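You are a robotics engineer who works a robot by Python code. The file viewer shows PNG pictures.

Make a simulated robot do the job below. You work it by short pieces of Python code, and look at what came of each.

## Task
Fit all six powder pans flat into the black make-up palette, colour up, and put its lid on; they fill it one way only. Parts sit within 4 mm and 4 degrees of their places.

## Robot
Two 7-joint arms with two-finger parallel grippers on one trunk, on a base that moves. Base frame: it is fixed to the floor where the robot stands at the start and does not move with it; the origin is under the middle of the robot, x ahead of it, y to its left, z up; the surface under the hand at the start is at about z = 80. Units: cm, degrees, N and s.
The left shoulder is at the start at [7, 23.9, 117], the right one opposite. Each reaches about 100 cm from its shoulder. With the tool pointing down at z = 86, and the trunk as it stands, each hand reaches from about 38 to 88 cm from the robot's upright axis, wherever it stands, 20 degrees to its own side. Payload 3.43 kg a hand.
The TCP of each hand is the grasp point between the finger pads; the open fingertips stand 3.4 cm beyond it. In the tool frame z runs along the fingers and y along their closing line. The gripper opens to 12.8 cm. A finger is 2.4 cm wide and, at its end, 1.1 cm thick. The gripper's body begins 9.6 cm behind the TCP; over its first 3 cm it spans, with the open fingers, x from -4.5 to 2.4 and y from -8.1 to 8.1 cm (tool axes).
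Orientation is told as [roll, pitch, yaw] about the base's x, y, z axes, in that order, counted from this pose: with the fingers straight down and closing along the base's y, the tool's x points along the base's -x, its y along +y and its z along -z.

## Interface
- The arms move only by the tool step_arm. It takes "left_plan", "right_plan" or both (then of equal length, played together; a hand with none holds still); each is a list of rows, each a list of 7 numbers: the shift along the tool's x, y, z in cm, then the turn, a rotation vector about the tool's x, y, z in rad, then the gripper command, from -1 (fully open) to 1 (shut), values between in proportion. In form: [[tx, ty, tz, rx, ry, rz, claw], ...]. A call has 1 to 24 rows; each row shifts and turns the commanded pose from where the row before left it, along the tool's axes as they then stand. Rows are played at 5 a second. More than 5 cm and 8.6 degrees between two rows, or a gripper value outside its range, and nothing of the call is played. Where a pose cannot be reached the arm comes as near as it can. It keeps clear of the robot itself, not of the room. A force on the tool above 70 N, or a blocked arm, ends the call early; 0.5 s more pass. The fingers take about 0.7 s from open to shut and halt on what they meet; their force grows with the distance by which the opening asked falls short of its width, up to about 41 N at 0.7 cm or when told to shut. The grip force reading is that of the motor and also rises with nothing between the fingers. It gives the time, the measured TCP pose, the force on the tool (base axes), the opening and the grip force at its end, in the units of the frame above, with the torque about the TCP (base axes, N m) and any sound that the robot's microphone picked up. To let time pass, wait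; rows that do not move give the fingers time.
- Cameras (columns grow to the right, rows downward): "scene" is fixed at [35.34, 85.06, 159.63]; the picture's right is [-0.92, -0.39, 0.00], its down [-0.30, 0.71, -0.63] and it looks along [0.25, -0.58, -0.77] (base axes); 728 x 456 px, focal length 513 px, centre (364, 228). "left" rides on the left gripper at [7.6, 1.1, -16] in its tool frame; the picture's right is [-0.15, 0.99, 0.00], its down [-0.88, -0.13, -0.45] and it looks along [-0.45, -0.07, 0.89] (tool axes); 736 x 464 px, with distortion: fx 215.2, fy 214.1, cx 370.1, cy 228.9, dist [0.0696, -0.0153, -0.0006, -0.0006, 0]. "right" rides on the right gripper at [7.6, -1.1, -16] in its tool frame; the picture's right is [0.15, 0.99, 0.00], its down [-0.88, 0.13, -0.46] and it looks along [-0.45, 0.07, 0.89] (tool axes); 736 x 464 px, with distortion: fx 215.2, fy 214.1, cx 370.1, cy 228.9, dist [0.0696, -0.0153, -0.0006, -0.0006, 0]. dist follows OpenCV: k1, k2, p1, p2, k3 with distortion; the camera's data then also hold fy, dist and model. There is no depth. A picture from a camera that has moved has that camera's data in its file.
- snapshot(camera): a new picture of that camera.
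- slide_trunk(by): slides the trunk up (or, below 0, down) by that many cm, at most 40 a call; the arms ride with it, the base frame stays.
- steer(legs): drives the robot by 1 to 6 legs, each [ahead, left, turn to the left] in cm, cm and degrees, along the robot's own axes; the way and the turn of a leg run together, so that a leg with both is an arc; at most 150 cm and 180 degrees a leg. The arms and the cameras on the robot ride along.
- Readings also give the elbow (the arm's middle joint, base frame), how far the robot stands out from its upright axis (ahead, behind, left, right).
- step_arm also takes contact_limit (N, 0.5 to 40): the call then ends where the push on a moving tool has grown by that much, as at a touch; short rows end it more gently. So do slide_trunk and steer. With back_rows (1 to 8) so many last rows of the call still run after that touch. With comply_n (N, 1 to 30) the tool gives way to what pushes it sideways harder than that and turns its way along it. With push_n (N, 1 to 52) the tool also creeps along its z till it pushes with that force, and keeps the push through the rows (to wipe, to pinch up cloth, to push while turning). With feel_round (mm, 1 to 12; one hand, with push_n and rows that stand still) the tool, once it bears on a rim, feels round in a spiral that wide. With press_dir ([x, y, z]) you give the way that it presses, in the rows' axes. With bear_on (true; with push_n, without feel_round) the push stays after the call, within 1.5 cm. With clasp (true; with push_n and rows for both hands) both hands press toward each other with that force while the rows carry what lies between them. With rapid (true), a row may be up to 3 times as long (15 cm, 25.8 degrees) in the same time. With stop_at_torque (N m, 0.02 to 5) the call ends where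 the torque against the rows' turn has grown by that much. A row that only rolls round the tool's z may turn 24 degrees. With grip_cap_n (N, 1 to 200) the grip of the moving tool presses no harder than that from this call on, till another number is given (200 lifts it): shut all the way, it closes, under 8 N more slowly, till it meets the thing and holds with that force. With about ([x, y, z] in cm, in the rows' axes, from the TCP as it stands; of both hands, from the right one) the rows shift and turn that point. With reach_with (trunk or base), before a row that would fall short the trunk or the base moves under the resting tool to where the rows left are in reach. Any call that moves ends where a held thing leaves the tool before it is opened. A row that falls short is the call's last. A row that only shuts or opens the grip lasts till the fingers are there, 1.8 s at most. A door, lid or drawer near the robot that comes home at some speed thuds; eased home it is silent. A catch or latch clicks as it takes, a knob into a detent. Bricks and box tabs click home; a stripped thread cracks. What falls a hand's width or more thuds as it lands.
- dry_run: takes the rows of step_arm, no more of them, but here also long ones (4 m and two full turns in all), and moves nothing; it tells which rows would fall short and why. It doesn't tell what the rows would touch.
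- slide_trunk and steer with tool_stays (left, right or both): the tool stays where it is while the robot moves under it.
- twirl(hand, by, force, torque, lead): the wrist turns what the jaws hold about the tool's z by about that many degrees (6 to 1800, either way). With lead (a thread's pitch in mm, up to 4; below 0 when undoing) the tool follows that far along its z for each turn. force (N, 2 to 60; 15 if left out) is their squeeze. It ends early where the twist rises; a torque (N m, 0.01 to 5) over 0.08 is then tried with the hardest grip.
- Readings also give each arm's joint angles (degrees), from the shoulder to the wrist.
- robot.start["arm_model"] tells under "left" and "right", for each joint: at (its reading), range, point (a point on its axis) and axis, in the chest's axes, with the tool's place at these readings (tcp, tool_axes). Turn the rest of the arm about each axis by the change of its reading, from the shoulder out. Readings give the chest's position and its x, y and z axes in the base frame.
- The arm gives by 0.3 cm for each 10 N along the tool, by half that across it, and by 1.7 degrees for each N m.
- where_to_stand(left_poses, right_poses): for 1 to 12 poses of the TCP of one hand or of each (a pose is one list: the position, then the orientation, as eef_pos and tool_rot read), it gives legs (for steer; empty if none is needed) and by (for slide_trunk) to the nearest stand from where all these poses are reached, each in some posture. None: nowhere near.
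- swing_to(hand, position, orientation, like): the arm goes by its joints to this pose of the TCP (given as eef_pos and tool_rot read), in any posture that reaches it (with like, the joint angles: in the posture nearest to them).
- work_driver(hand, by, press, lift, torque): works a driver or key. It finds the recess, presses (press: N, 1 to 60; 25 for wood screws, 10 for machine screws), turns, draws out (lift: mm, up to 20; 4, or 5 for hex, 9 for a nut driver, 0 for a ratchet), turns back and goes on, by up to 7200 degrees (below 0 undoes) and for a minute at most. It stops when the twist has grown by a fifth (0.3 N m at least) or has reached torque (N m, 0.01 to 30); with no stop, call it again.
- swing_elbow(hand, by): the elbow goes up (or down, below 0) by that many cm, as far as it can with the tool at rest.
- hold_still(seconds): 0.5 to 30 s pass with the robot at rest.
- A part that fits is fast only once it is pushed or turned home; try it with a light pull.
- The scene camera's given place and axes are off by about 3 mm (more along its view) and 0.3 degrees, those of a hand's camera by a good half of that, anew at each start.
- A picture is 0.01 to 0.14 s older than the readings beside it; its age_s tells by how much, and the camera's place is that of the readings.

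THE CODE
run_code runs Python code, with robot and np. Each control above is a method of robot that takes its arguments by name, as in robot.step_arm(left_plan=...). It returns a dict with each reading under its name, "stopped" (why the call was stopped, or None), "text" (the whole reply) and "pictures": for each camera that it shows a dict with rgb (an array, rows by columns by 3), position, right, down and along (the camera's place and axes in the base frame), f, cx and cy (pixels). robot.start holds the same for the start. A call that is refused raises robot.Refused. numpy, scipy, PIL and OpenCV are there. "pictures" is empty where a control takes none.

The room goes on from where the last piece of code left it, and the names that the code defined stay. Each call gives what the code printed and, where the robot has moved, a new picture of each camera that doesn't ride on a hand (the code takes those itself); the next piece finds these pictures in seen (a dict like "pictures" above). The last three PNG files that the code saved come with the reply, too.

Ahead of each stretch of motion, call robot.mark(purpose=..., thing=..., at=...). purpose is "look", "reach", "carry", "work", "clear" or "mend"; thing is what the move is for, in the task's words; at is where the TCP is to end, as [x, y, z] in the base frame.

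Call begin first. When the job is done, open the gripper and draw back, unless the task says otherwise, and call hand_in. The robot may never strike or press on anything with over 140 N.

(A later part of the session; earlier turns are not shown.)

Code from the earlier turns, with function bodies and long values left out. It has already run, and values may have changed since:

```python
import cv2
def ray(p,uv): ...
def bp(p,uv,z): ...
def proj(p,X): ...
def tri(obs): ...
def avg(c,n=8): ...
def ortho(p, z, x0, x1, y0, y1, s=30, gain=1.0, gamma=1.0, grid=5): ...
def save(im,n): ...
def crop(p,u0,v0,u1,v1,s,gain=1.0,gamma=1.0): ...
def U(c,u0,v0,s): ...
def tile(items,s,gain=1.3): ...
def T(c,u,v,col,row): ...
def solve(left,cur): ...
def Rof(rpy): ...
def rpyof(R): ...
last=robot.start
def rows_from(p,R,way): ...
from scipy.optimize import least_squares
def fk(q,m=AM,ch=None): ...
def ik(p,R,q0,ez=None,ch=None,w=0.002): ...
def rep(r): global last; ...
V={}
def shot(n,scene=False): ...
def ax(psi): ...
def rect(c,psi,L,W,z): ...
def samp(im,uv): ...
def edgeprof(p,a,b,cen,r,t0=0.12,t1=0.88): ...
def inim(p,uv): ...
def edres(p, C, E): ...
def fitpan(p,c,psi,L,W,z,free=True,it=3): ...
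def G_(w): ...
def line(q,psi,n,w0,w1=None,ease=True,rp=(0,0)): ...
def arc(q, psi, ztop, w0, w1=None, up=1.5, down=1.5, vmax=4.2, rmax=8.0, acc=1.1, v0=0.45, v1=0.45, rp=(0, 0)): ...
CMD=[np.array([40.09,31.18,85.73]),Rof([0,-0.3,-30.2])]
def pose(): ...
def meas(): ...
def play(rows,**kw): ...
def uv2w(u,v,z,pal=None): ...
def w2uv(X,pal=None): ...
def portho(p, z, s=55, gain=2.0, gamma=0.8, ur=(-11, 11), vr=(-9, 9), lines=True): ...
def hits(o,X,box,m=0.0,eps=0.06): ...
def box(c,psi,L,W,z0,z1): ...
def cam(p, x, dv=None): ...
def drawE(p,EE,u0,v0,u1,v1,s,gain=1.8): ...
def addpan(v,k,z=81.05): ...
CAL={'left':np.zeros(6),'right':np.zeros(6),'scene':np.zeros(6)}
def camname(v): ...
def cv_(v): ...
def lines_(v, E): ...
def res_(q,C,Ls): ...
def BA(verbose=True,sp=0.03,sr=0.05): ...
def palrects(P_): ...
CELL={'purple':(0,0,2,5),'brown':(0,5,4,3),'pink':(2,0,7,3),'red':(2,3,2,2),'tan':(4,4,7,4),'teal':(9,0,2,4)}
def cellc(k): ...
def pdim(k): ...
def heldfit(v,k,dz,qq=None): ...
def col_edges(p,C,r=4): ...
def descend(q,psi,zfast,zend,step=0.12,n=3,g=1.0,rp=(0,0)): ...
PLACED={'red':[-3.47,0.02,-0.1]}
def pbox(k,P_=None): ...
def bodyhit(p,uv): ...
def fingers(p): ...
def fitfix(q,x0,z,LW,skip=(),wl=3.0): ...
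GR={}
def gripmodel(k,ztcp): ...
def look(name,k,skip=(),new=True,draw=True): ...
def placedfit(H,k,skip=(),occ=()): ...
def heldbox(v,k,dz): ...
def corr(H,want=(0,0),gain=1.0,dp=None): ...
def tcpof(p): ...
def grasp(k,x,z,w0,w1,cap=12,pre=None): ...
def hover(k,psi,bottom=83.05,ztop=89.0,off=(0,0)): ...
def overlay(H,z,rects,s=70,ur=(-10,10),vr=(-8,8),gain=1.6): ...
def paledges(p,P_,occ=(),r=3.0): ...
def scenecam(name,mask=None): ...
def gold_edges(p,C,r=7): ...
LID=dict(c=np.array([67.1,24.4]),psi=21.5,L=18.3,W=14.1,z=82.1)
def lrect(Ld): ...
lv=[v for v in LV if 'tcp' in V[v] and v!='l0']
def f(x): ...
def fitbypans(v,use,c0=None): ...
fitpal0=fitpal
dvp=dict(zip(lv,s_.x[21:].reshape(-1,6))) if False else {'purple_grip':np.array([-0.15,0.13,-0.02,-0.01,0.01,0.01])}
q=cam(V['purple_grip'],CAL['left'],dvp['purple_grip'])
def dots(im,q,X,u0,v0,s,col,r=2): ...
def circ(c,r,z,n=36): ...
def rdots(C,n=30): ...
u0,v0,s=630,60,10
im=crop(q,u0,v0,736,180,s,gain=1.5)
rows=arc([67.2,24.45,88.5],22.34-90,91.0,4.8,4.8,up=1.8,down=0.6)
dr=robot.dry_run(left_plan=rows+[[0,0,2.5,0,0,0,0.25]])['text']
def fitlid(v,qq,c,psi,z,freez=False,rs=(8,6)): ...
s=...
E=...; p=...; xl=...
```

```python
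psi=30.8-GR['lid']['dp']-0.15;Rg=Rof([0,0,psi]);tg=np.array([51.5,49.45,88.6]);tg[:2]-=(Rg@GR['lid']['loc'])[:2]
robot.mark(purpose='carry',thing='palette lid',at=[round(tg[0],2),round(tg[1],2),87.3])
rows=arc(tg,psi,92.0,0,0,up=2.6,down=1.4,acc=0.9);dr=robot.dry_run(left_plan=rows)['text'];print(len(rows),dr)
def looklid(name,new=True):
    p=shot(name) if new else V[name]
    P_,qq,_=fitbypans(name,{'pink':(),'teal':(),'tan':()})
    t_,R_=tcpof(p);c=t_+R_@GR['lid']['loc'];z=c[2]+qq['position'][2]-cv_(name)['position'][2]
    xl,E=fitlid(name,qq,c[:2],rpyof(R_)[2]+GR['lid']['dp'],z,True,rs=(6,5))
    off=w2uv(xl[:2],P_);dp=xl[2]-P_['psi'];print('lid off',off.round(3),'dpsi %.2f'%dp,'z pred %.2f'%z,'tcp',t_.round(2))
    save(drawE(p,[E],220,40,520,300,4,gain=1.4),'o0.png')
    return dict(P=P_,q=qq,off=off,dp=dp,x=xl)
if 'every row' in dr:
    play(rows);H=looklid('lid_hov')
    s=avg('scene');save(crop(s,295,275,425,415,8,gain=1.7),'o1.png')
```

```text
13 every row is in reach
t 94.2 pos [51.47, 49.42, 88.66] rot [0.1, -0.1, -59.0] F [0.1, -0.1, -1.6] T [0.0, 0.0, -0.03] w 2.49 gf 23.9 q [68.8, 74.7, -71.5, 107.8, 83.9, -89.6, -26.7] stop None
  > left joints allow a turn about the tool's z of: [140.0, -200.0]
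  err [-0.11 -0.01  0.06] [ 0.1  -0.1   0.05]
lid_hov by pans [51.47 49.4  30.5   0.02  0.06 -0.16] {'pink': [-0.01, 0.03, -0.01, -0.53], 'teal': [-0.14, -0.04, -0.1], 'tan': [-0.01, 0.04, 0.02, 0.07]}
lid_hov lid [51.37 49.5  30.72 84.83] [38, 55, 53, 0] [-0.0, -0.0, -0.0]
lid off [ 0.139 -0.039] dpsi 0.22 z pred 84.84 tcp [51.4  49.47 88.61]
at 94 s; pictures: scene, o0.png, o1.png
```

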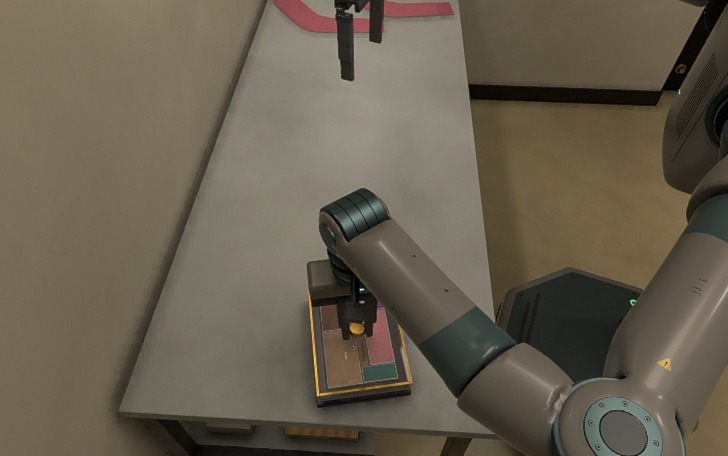

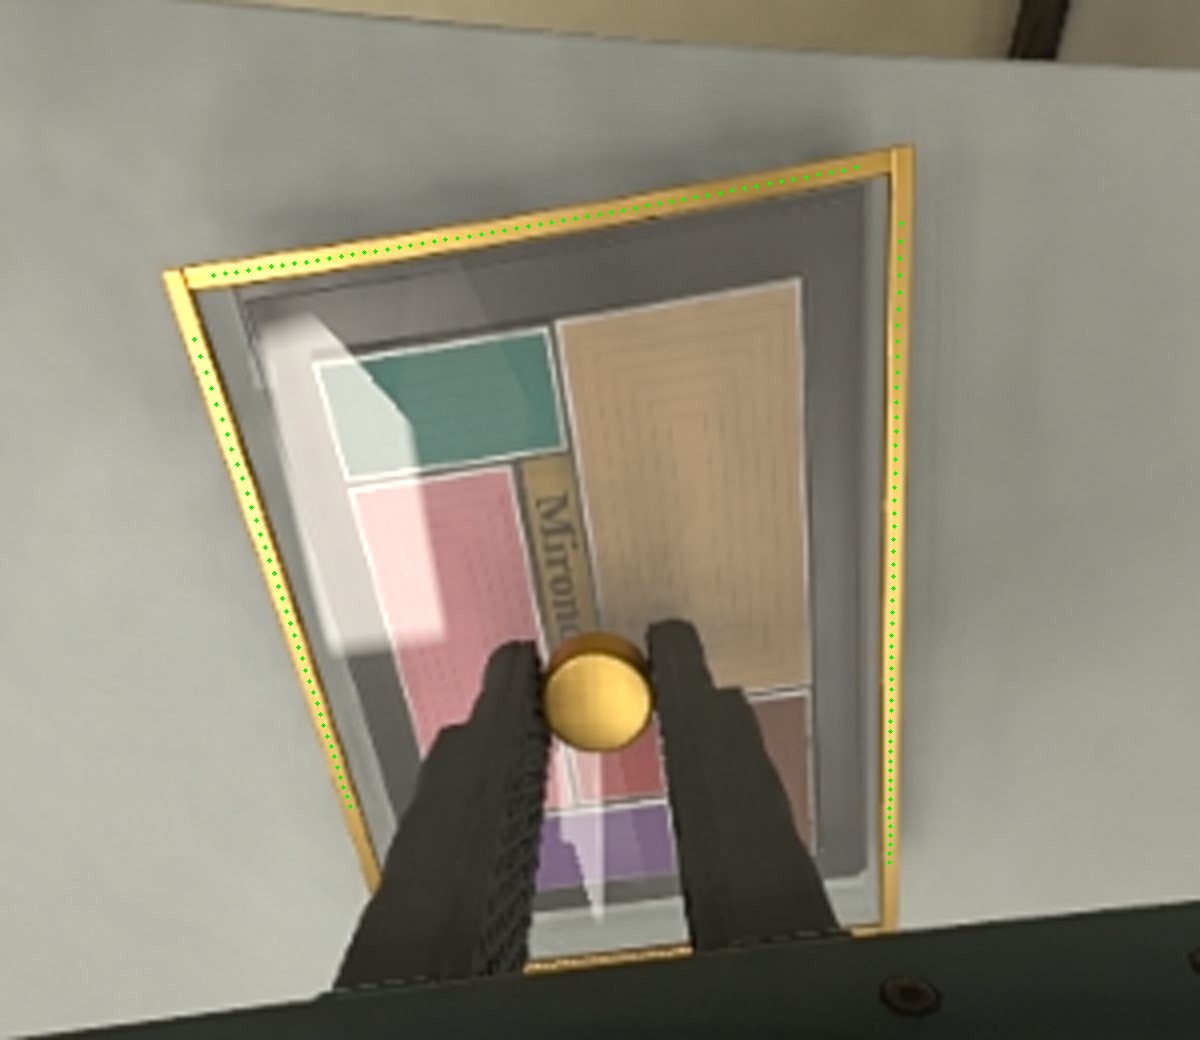

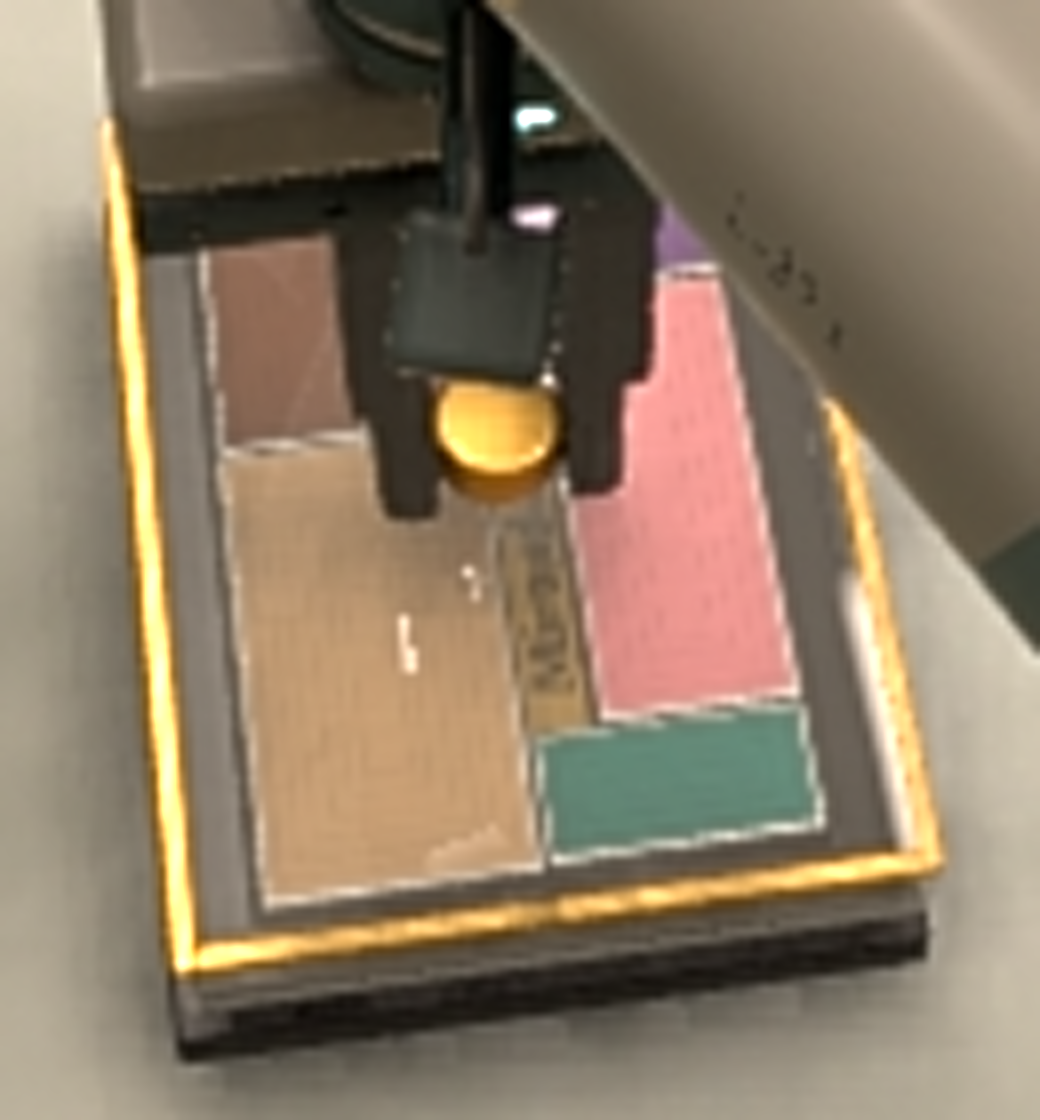

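```python
RS=palrects(H['P']);xl=H['x']
save(overlay(H,82.25,[(RS['ut'],(0,255,255)),(RS['bt'],(255,0,255)),(rect(xl[:2],xl[2],LID['L'],LID['W'],xl[3]),(255,0,0))]+[(rect(uv2w(*PLACED[k][:2],0,H['P']),H['P']['psi'],CELL[k][2]*1.4-.2,CELL[k][3]*1.4-.2,82.79),(0,0,255)) for k in PLACED],s=60,ur=(-11.5,11.5),vr=(-9,9),gain=1.5),'o0.png')
P2,q2,E2=fitpal0('lid_hov',[pbox(k) for k in PLACED],c0=H['P']['c'],rs=(2,2),use=('bt','ut'))
x2,_=fitlid('lid_hov',q2,xl[:2],xl[2],xl[3],True,rs=(5,));print(w2uv(x2[:2],P2),x2[2]-P2['psi'])
save(drawE(V['lid_hov'],E2.values(),250,60,470,290,5,gain=1.5),'o1.png')
```

```text
lid_hov pal [51.48 49.35 30.82  0.08  0.04  0.04] {'ut': [(3, 9, -0.01)], 'bt': [(0, 30, 0.02), (1, 50, -0.0), (2, 55, 0.02)]}
lid_hov lid [51.35 49.49 30.71 84.9 ] [37, 55, 54, 0] [-0.0, -0.0, -0.0]
[ 0.18825639 -0.04224424] -0.11650778236706927
at 94 s; pictures: o0.png, o1.png
```

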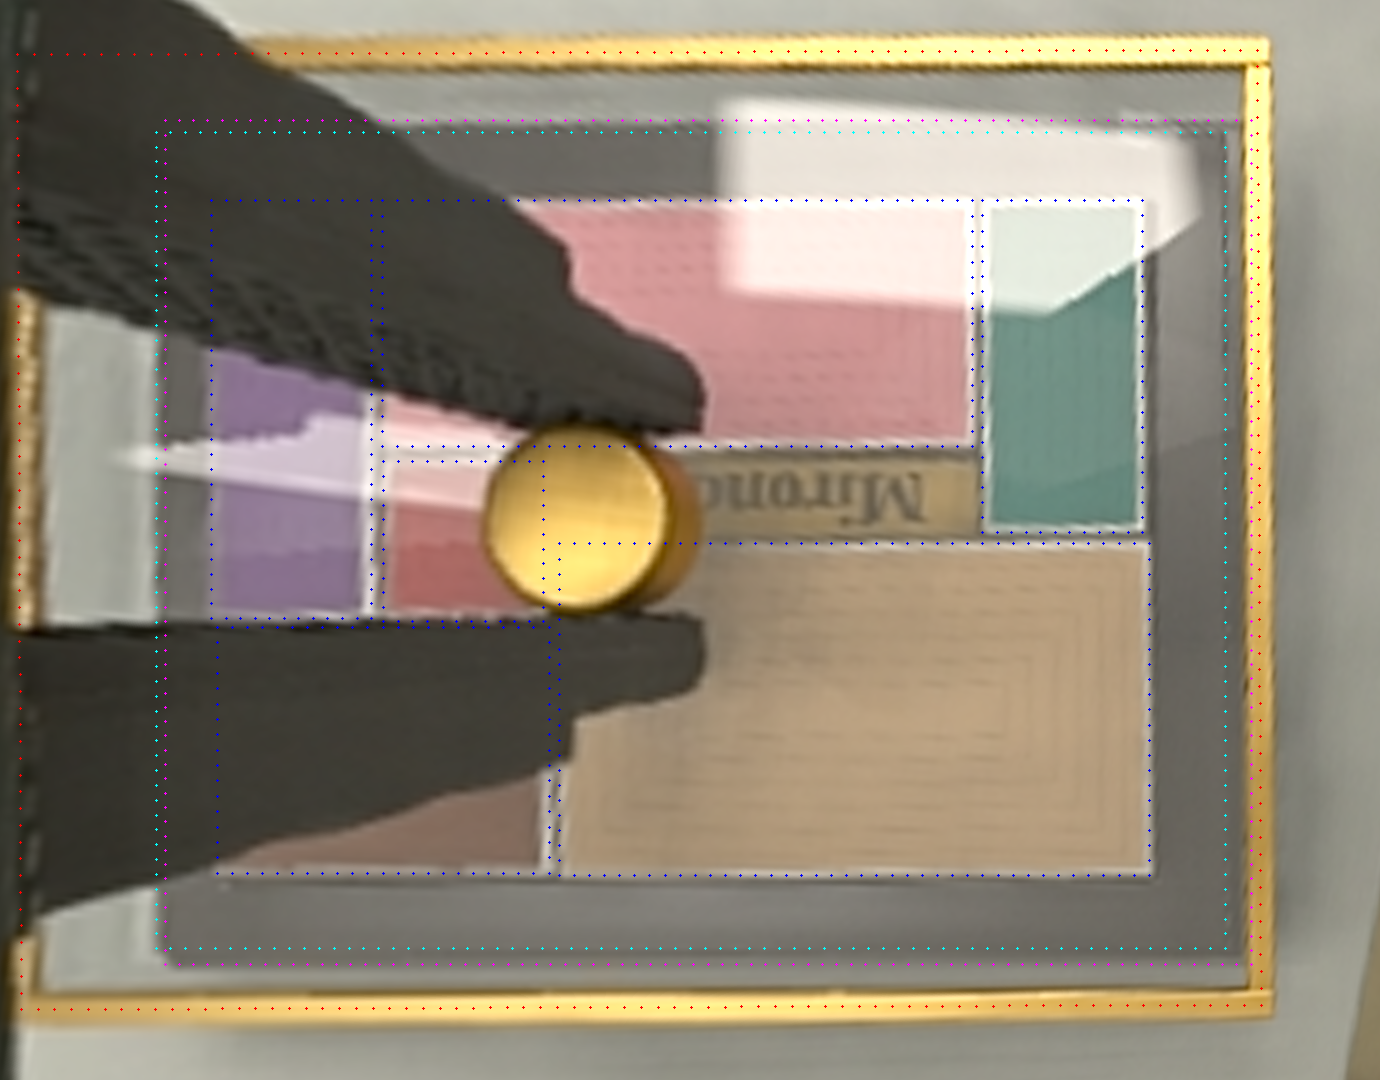

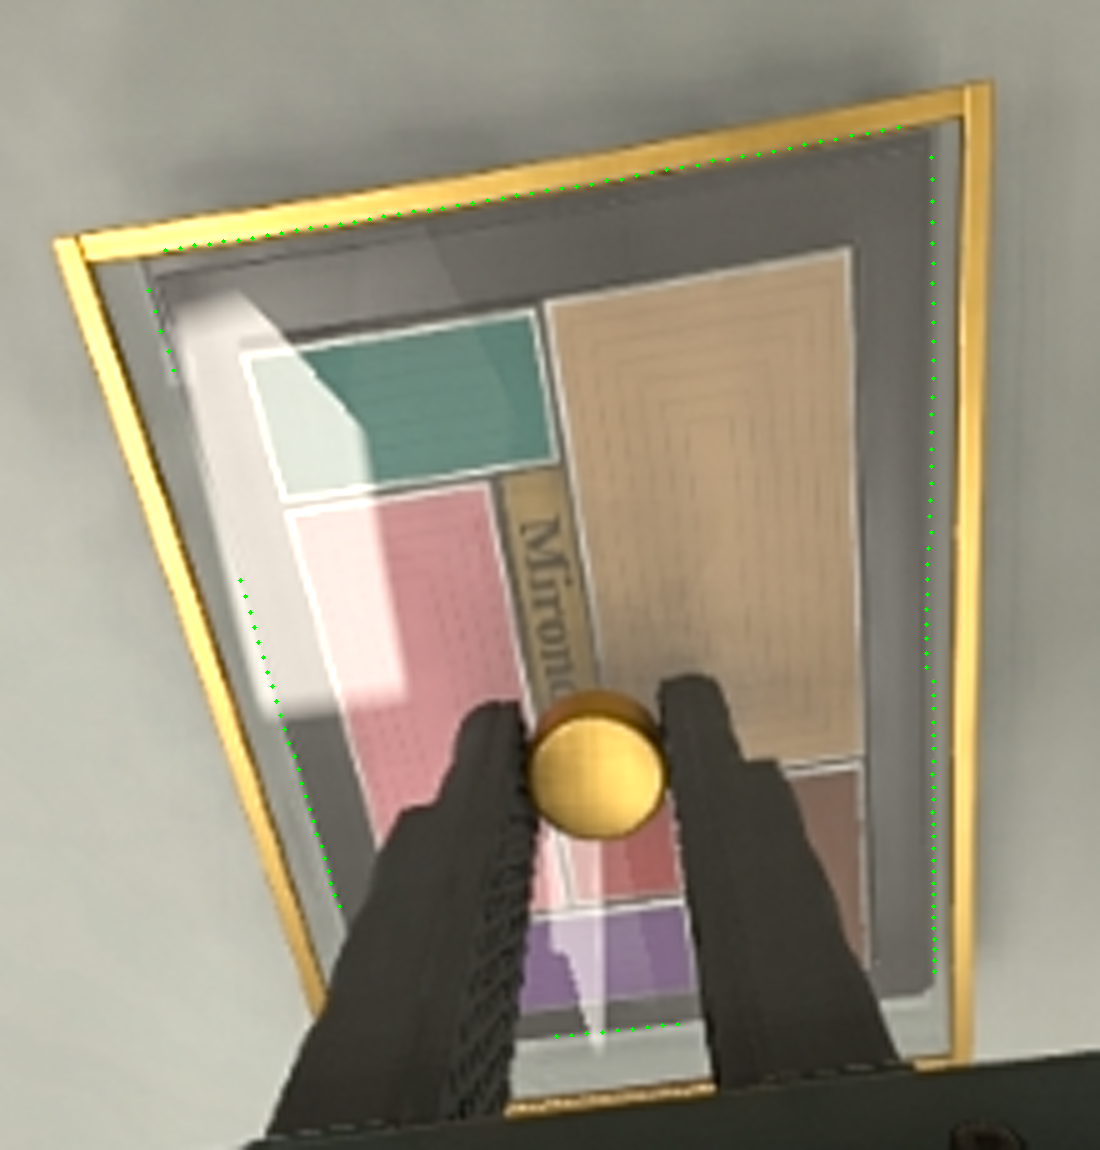

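```python
H['off']=np.array([0.15,-0.04]);q,psi=corr(H,(0,0),dp=0.03)
play(descend(q,psi,CMD[0][2]-0.08,86.9,step=0.15,n=1),contact_limit=4)
H=looklid('lid_set');print(CMD[0])
s=avg('scene');save(crop(s,295,275,425,415,8,gain=1.7),'o1.png')
```

```text
t 97.1 pos [51.54, 49.47, 87.26] rot [0.0, -0.1, -59.0] F [0.1, -0.8, -0.5] T [-0.06, 0.01, 0.0] w 2.49 gf 23.9 q [67.6, 74.2, -71.8, 107.2, 83.1, -88.3, -26.8] stop stopped in row 12 (left hand): the force on the tool changed by as much as was asked; the commanded pose now lies on the row's line, as far along as the tool got
  > left joints allow a turn about the tool's z of: [140.0, -200.0]
  > stopped in row 12 (left hand): the force on the tool changed by as much as was asked; the commanded pose now lies on the row's line, as far along as the tool got
  err [-0.15  0.15  0.  ] [ 0.   -0.1   0.08]
lid_set by pans [51.55 49.42 30.58 -0.04  0.04 -0.17] {'pink': [-0.01, 0.04, 0.02, -0.53], 'teal': [-0.15, -0.04, -0.1], 'tan': [0.03, 0.03, 0.02, 0.1]}
lid_set lid [51.61 49.46 30.86 83.54] [36, 55, 55, 0] [-0.0, 0.0, -0.0]
lid off [0.004 0.081] dpsi 0.27 z pred 83.53 tcp [51.67 49.44 87.37]
[51.69336512 49.32145437 87.26      ]
at 97 s; pictures: scene, o0.png, o1.png
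```

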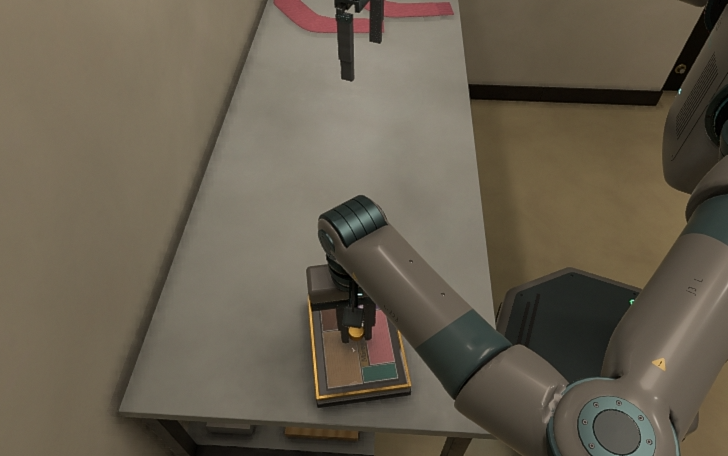

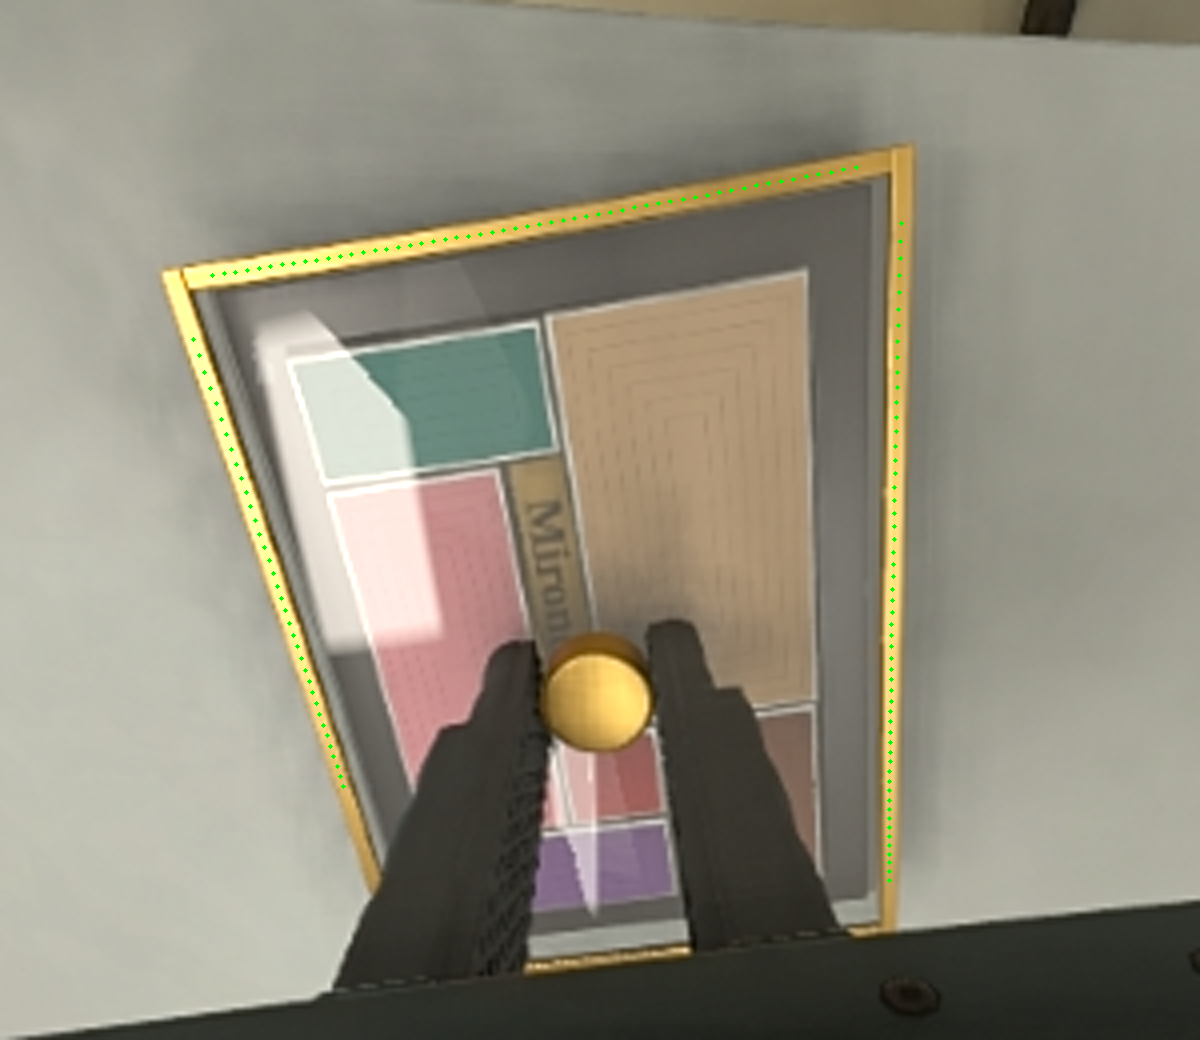

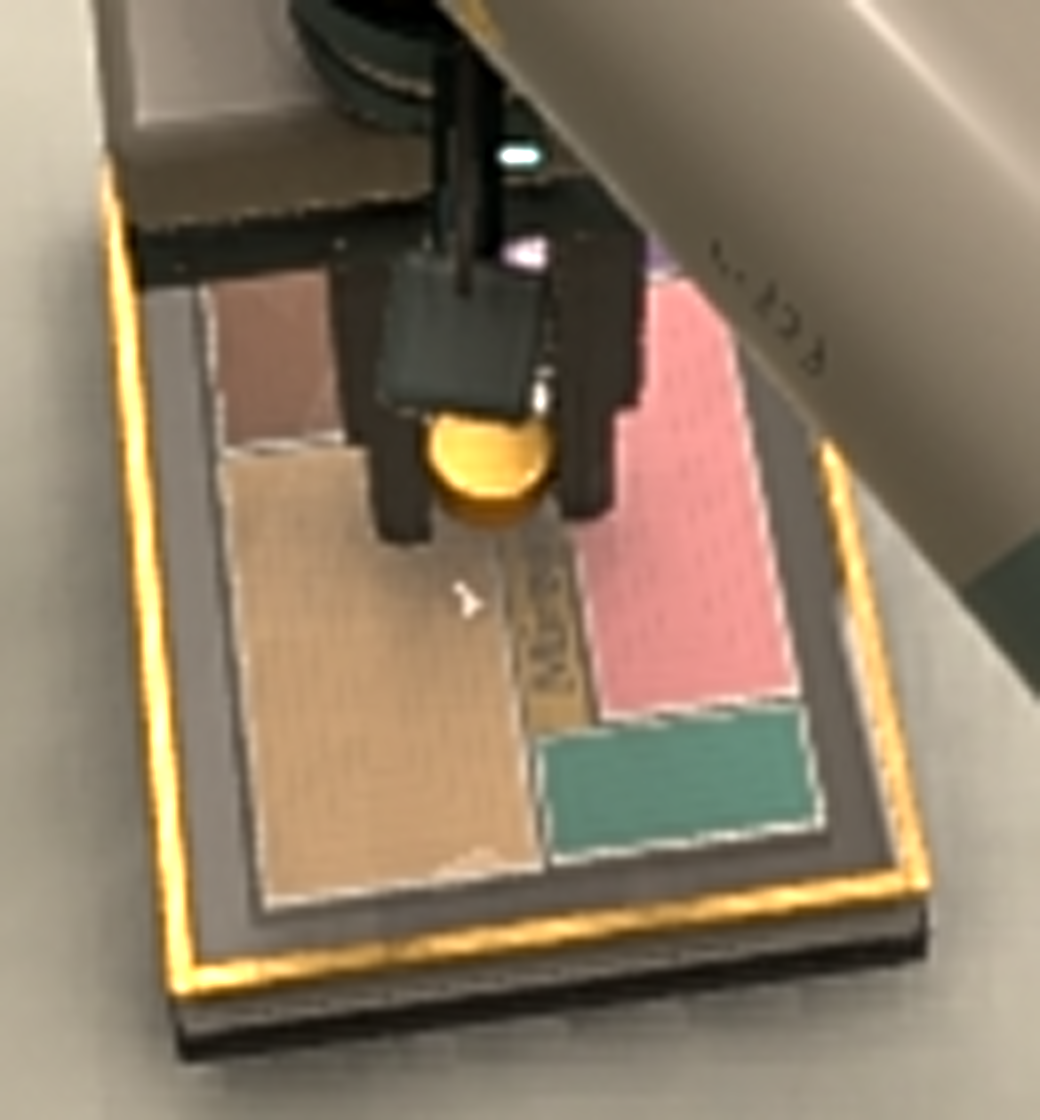

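```python
robot.mark(purpose='work',thing='palette lid',at=[51.6,49.4,87.25])
r=rep(robot.step_arm(left_plan=[[0,0,0,0,0,0,1]]*4,push_n=14))
H=looklid('lid_press')
```

```text
t 98.0 pos [51.52, 49.44, 87.24] rot [0.2, 0.0, -59.0] F [-3.1, 0.9, 14.3] T [0.01, 0.08, 0.0] w 2.49 gf 23.9 q [67.4, 74.1, -71.7, 107.0, 82.9, -88.1, -26.9] stop None
  > left joints allow a turn about the tool's z of: [140.0, -200.0]
lid_press by pans [51.42 49.43 30.51 -0.08  0.04 -0.21] {'pink': [-0.02, 0.04, 0.01, -0.55], 'teal': [-0.15, -0.03, -0.11], 'tan': [0.03, 0.03, 0.03, 0.11]}
lid_press lid [51.47 49.45 30.76 83.54] [37, 55, 53, 0] [-0.0, 0.0, -0.0]
lid off [0.001 0.052] dpsi 0.25 z pred 83.52 tcp [51.53 49.43 87.39]
at 98 s; pictures: scene, o0.png
```

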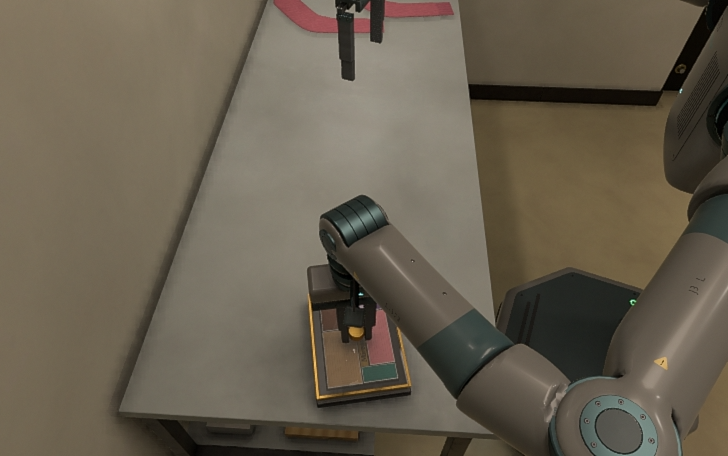

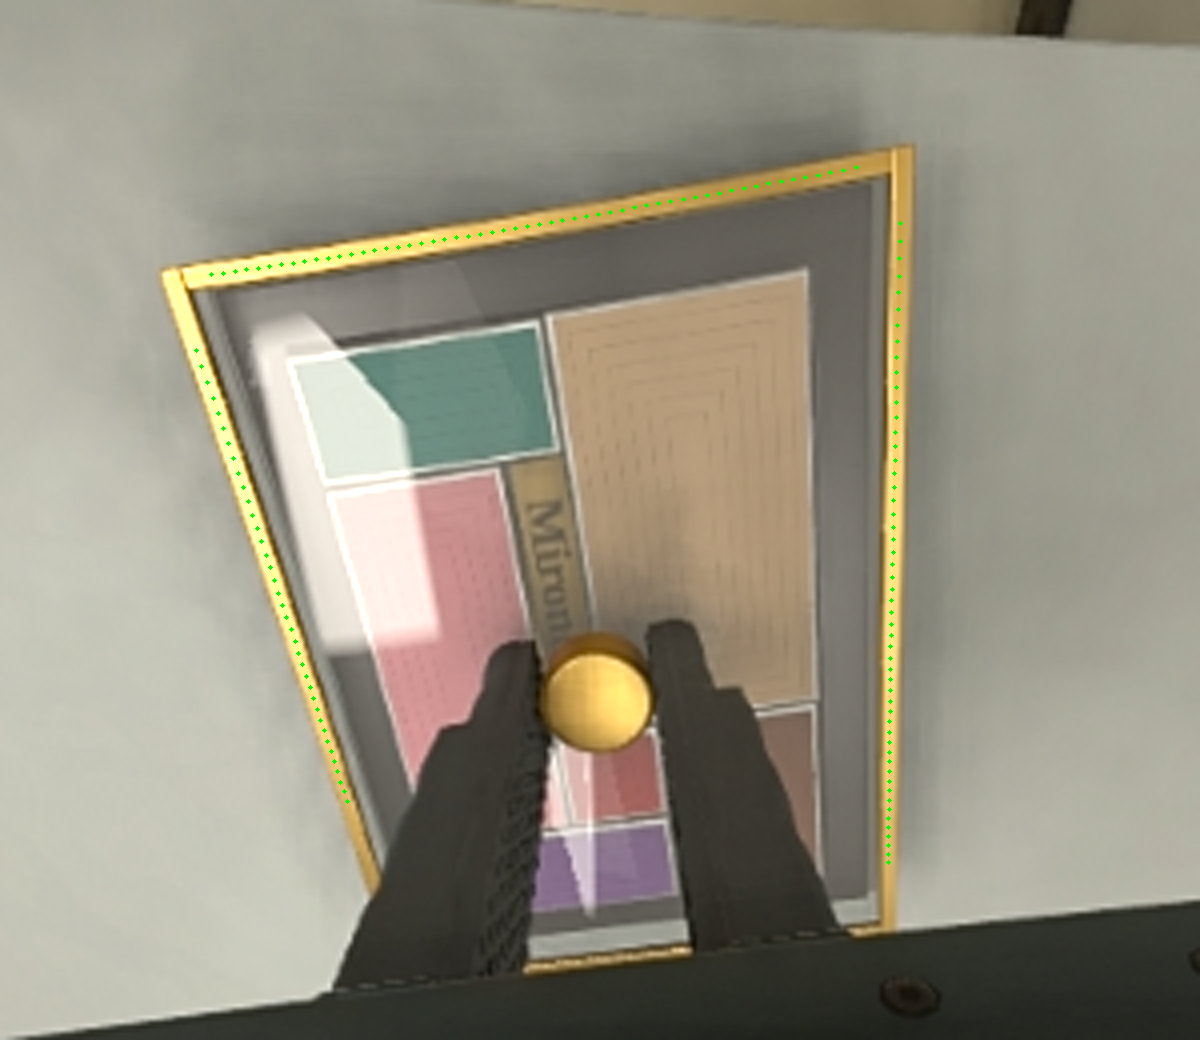

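```python
robot.mark(purpose='clear',thing='palette lid',at=[45,33,103])
CMD[0]=np.array([51.6,49.4,86.85]);CMD[1]=Rof([0,0,-59.05])
play([[0,0,-0.36,0,0,0,1],[0,0,0,0,0,0,G_(5.0)]])
p0,R_=pose();way=[]
for t in np.linspace(0,1,11)[1:]:
    s=3*t*t-2*t**3;s=0.7*s+0.3*t
    X=(1-s)**2*p0+2*s*(1-s)*np.array([p0[0],p0[1],101])+s*s*np.array([45,33,103]);way.append((X,Rof([0,0,-59.05+15*s*s]),G_(5+7.8*min(1,s*2))))
rows=rows_from(p0,R_,way);dr=robot.dry_run(left_plan=rows)['text'];print(dr)
if 'every row' in dr: play(rows)
V['s_end']=s=avg('scene');save(crop(s,295,275,425,415,8,gain=1.7),'o1.png')
p=shot('end');save(crop(p,0,0,736,464,2,gain=1.3),'left.png')
V['r_end']=r_=avg('right');save(crop(r_,596,0,736,170,7,gain=1.6),'right.png')
```

```text
t 98.9 pos [51.67, 49.17, 87.17] rot [0.2, -0.1, -59.0] F [-0.7, 0.1, -0.4] T [-0.01, -0.02, -0.04] w 4.98 gf 0.0 q [67.2, 74.2, -71.7, 107.4, 82.7, -88.0, -26.5] stop None
  > left joints allow a turn about the tool's z of: [140.0, -200.0]
  err [ 0.07 -0.23 -0.04] [ 0.2  -0.1   0.05]
every row is in reach
t 101.4 pos [45.17, 33.04, 103.02] rot [-0.1, 0.2, -44.0] F [0.6, 0.0, 0.0] T [0.02, -0.02, 0.01] w 12.81 gf 0.1 q [86.8, 63.7, -68.5, 128.7, 100.7, -105.6, 22.2] stop None
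  > left joints allow a turn about the tool's z of: [190.0, -150.0]
  err [0.17 0.04 0.02] [-0.1   0.2   0.05]
at 101 s; pictures: scene, o1.png, left.png, right.png
```

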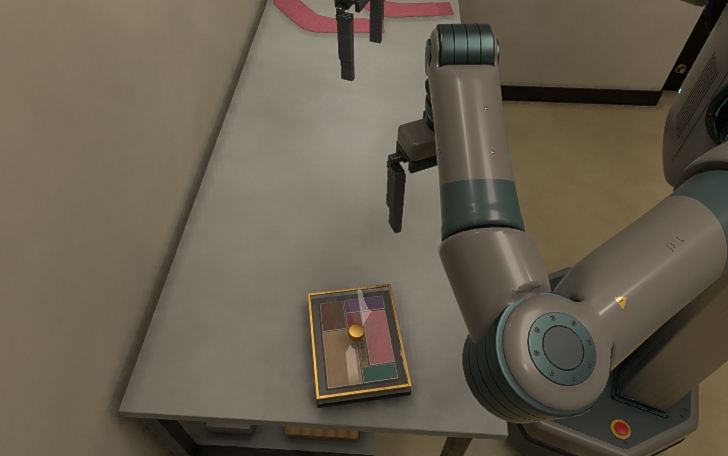

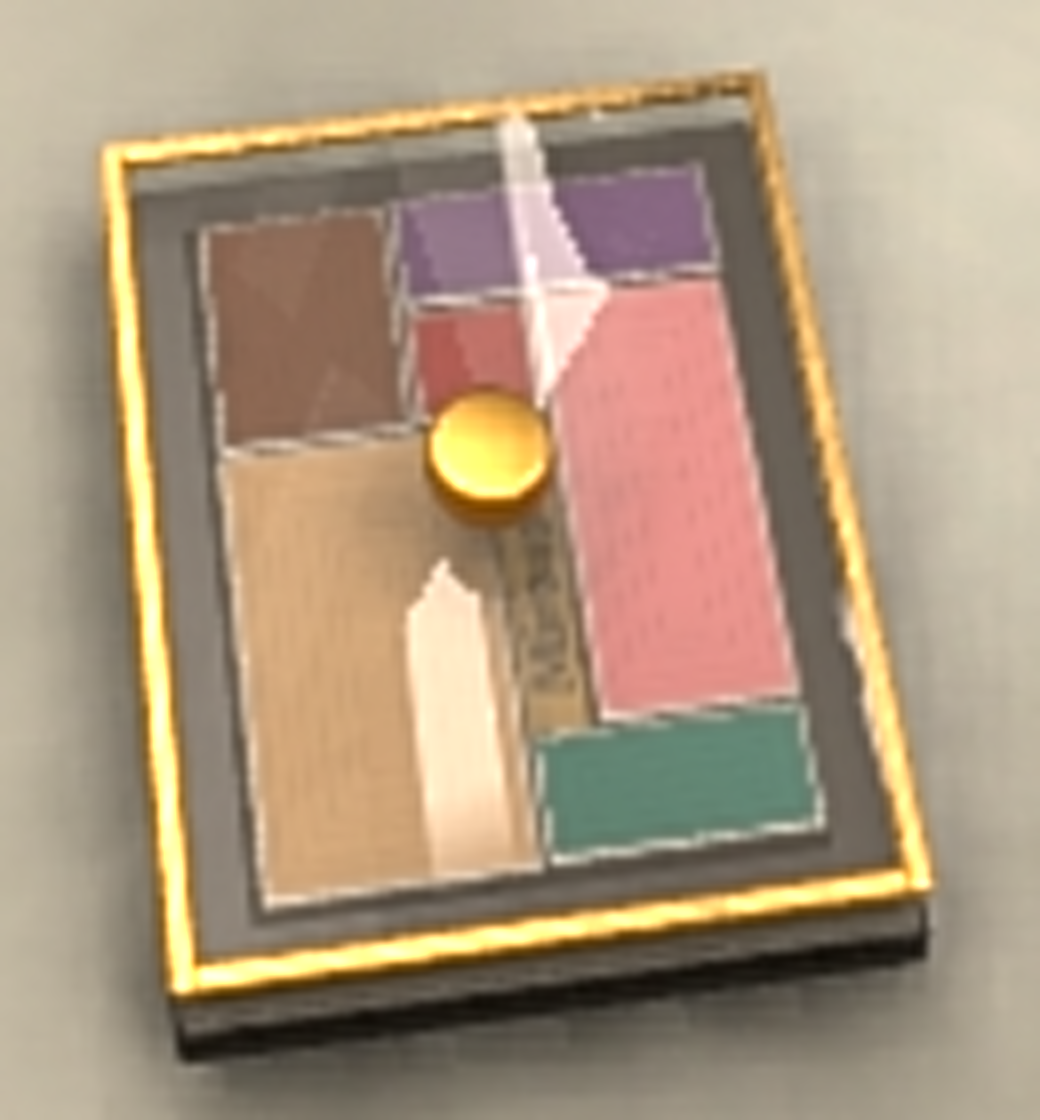

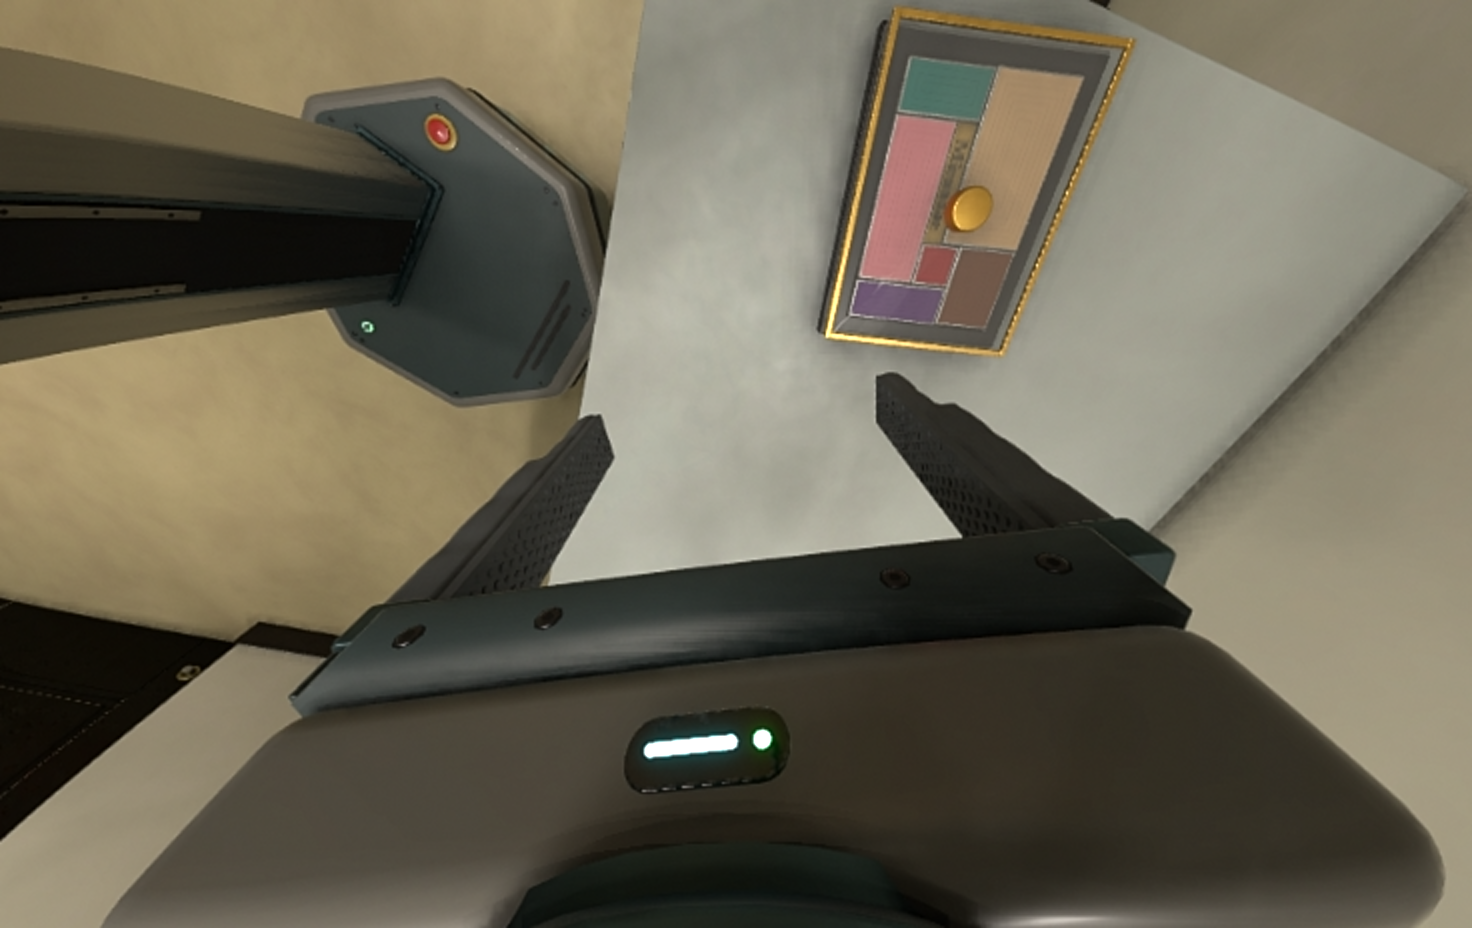

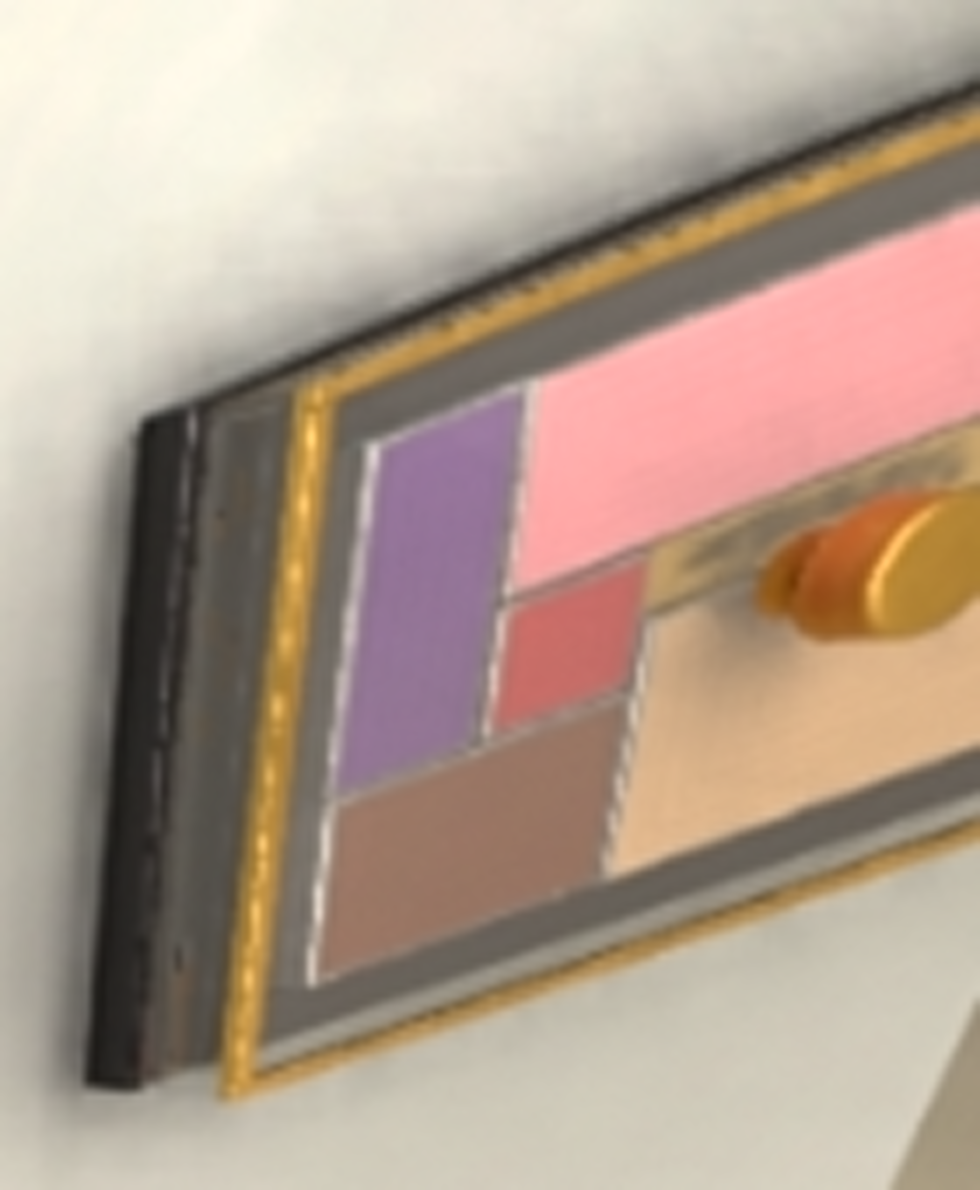

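Request:
hand_in()

```text
Handed in.
```

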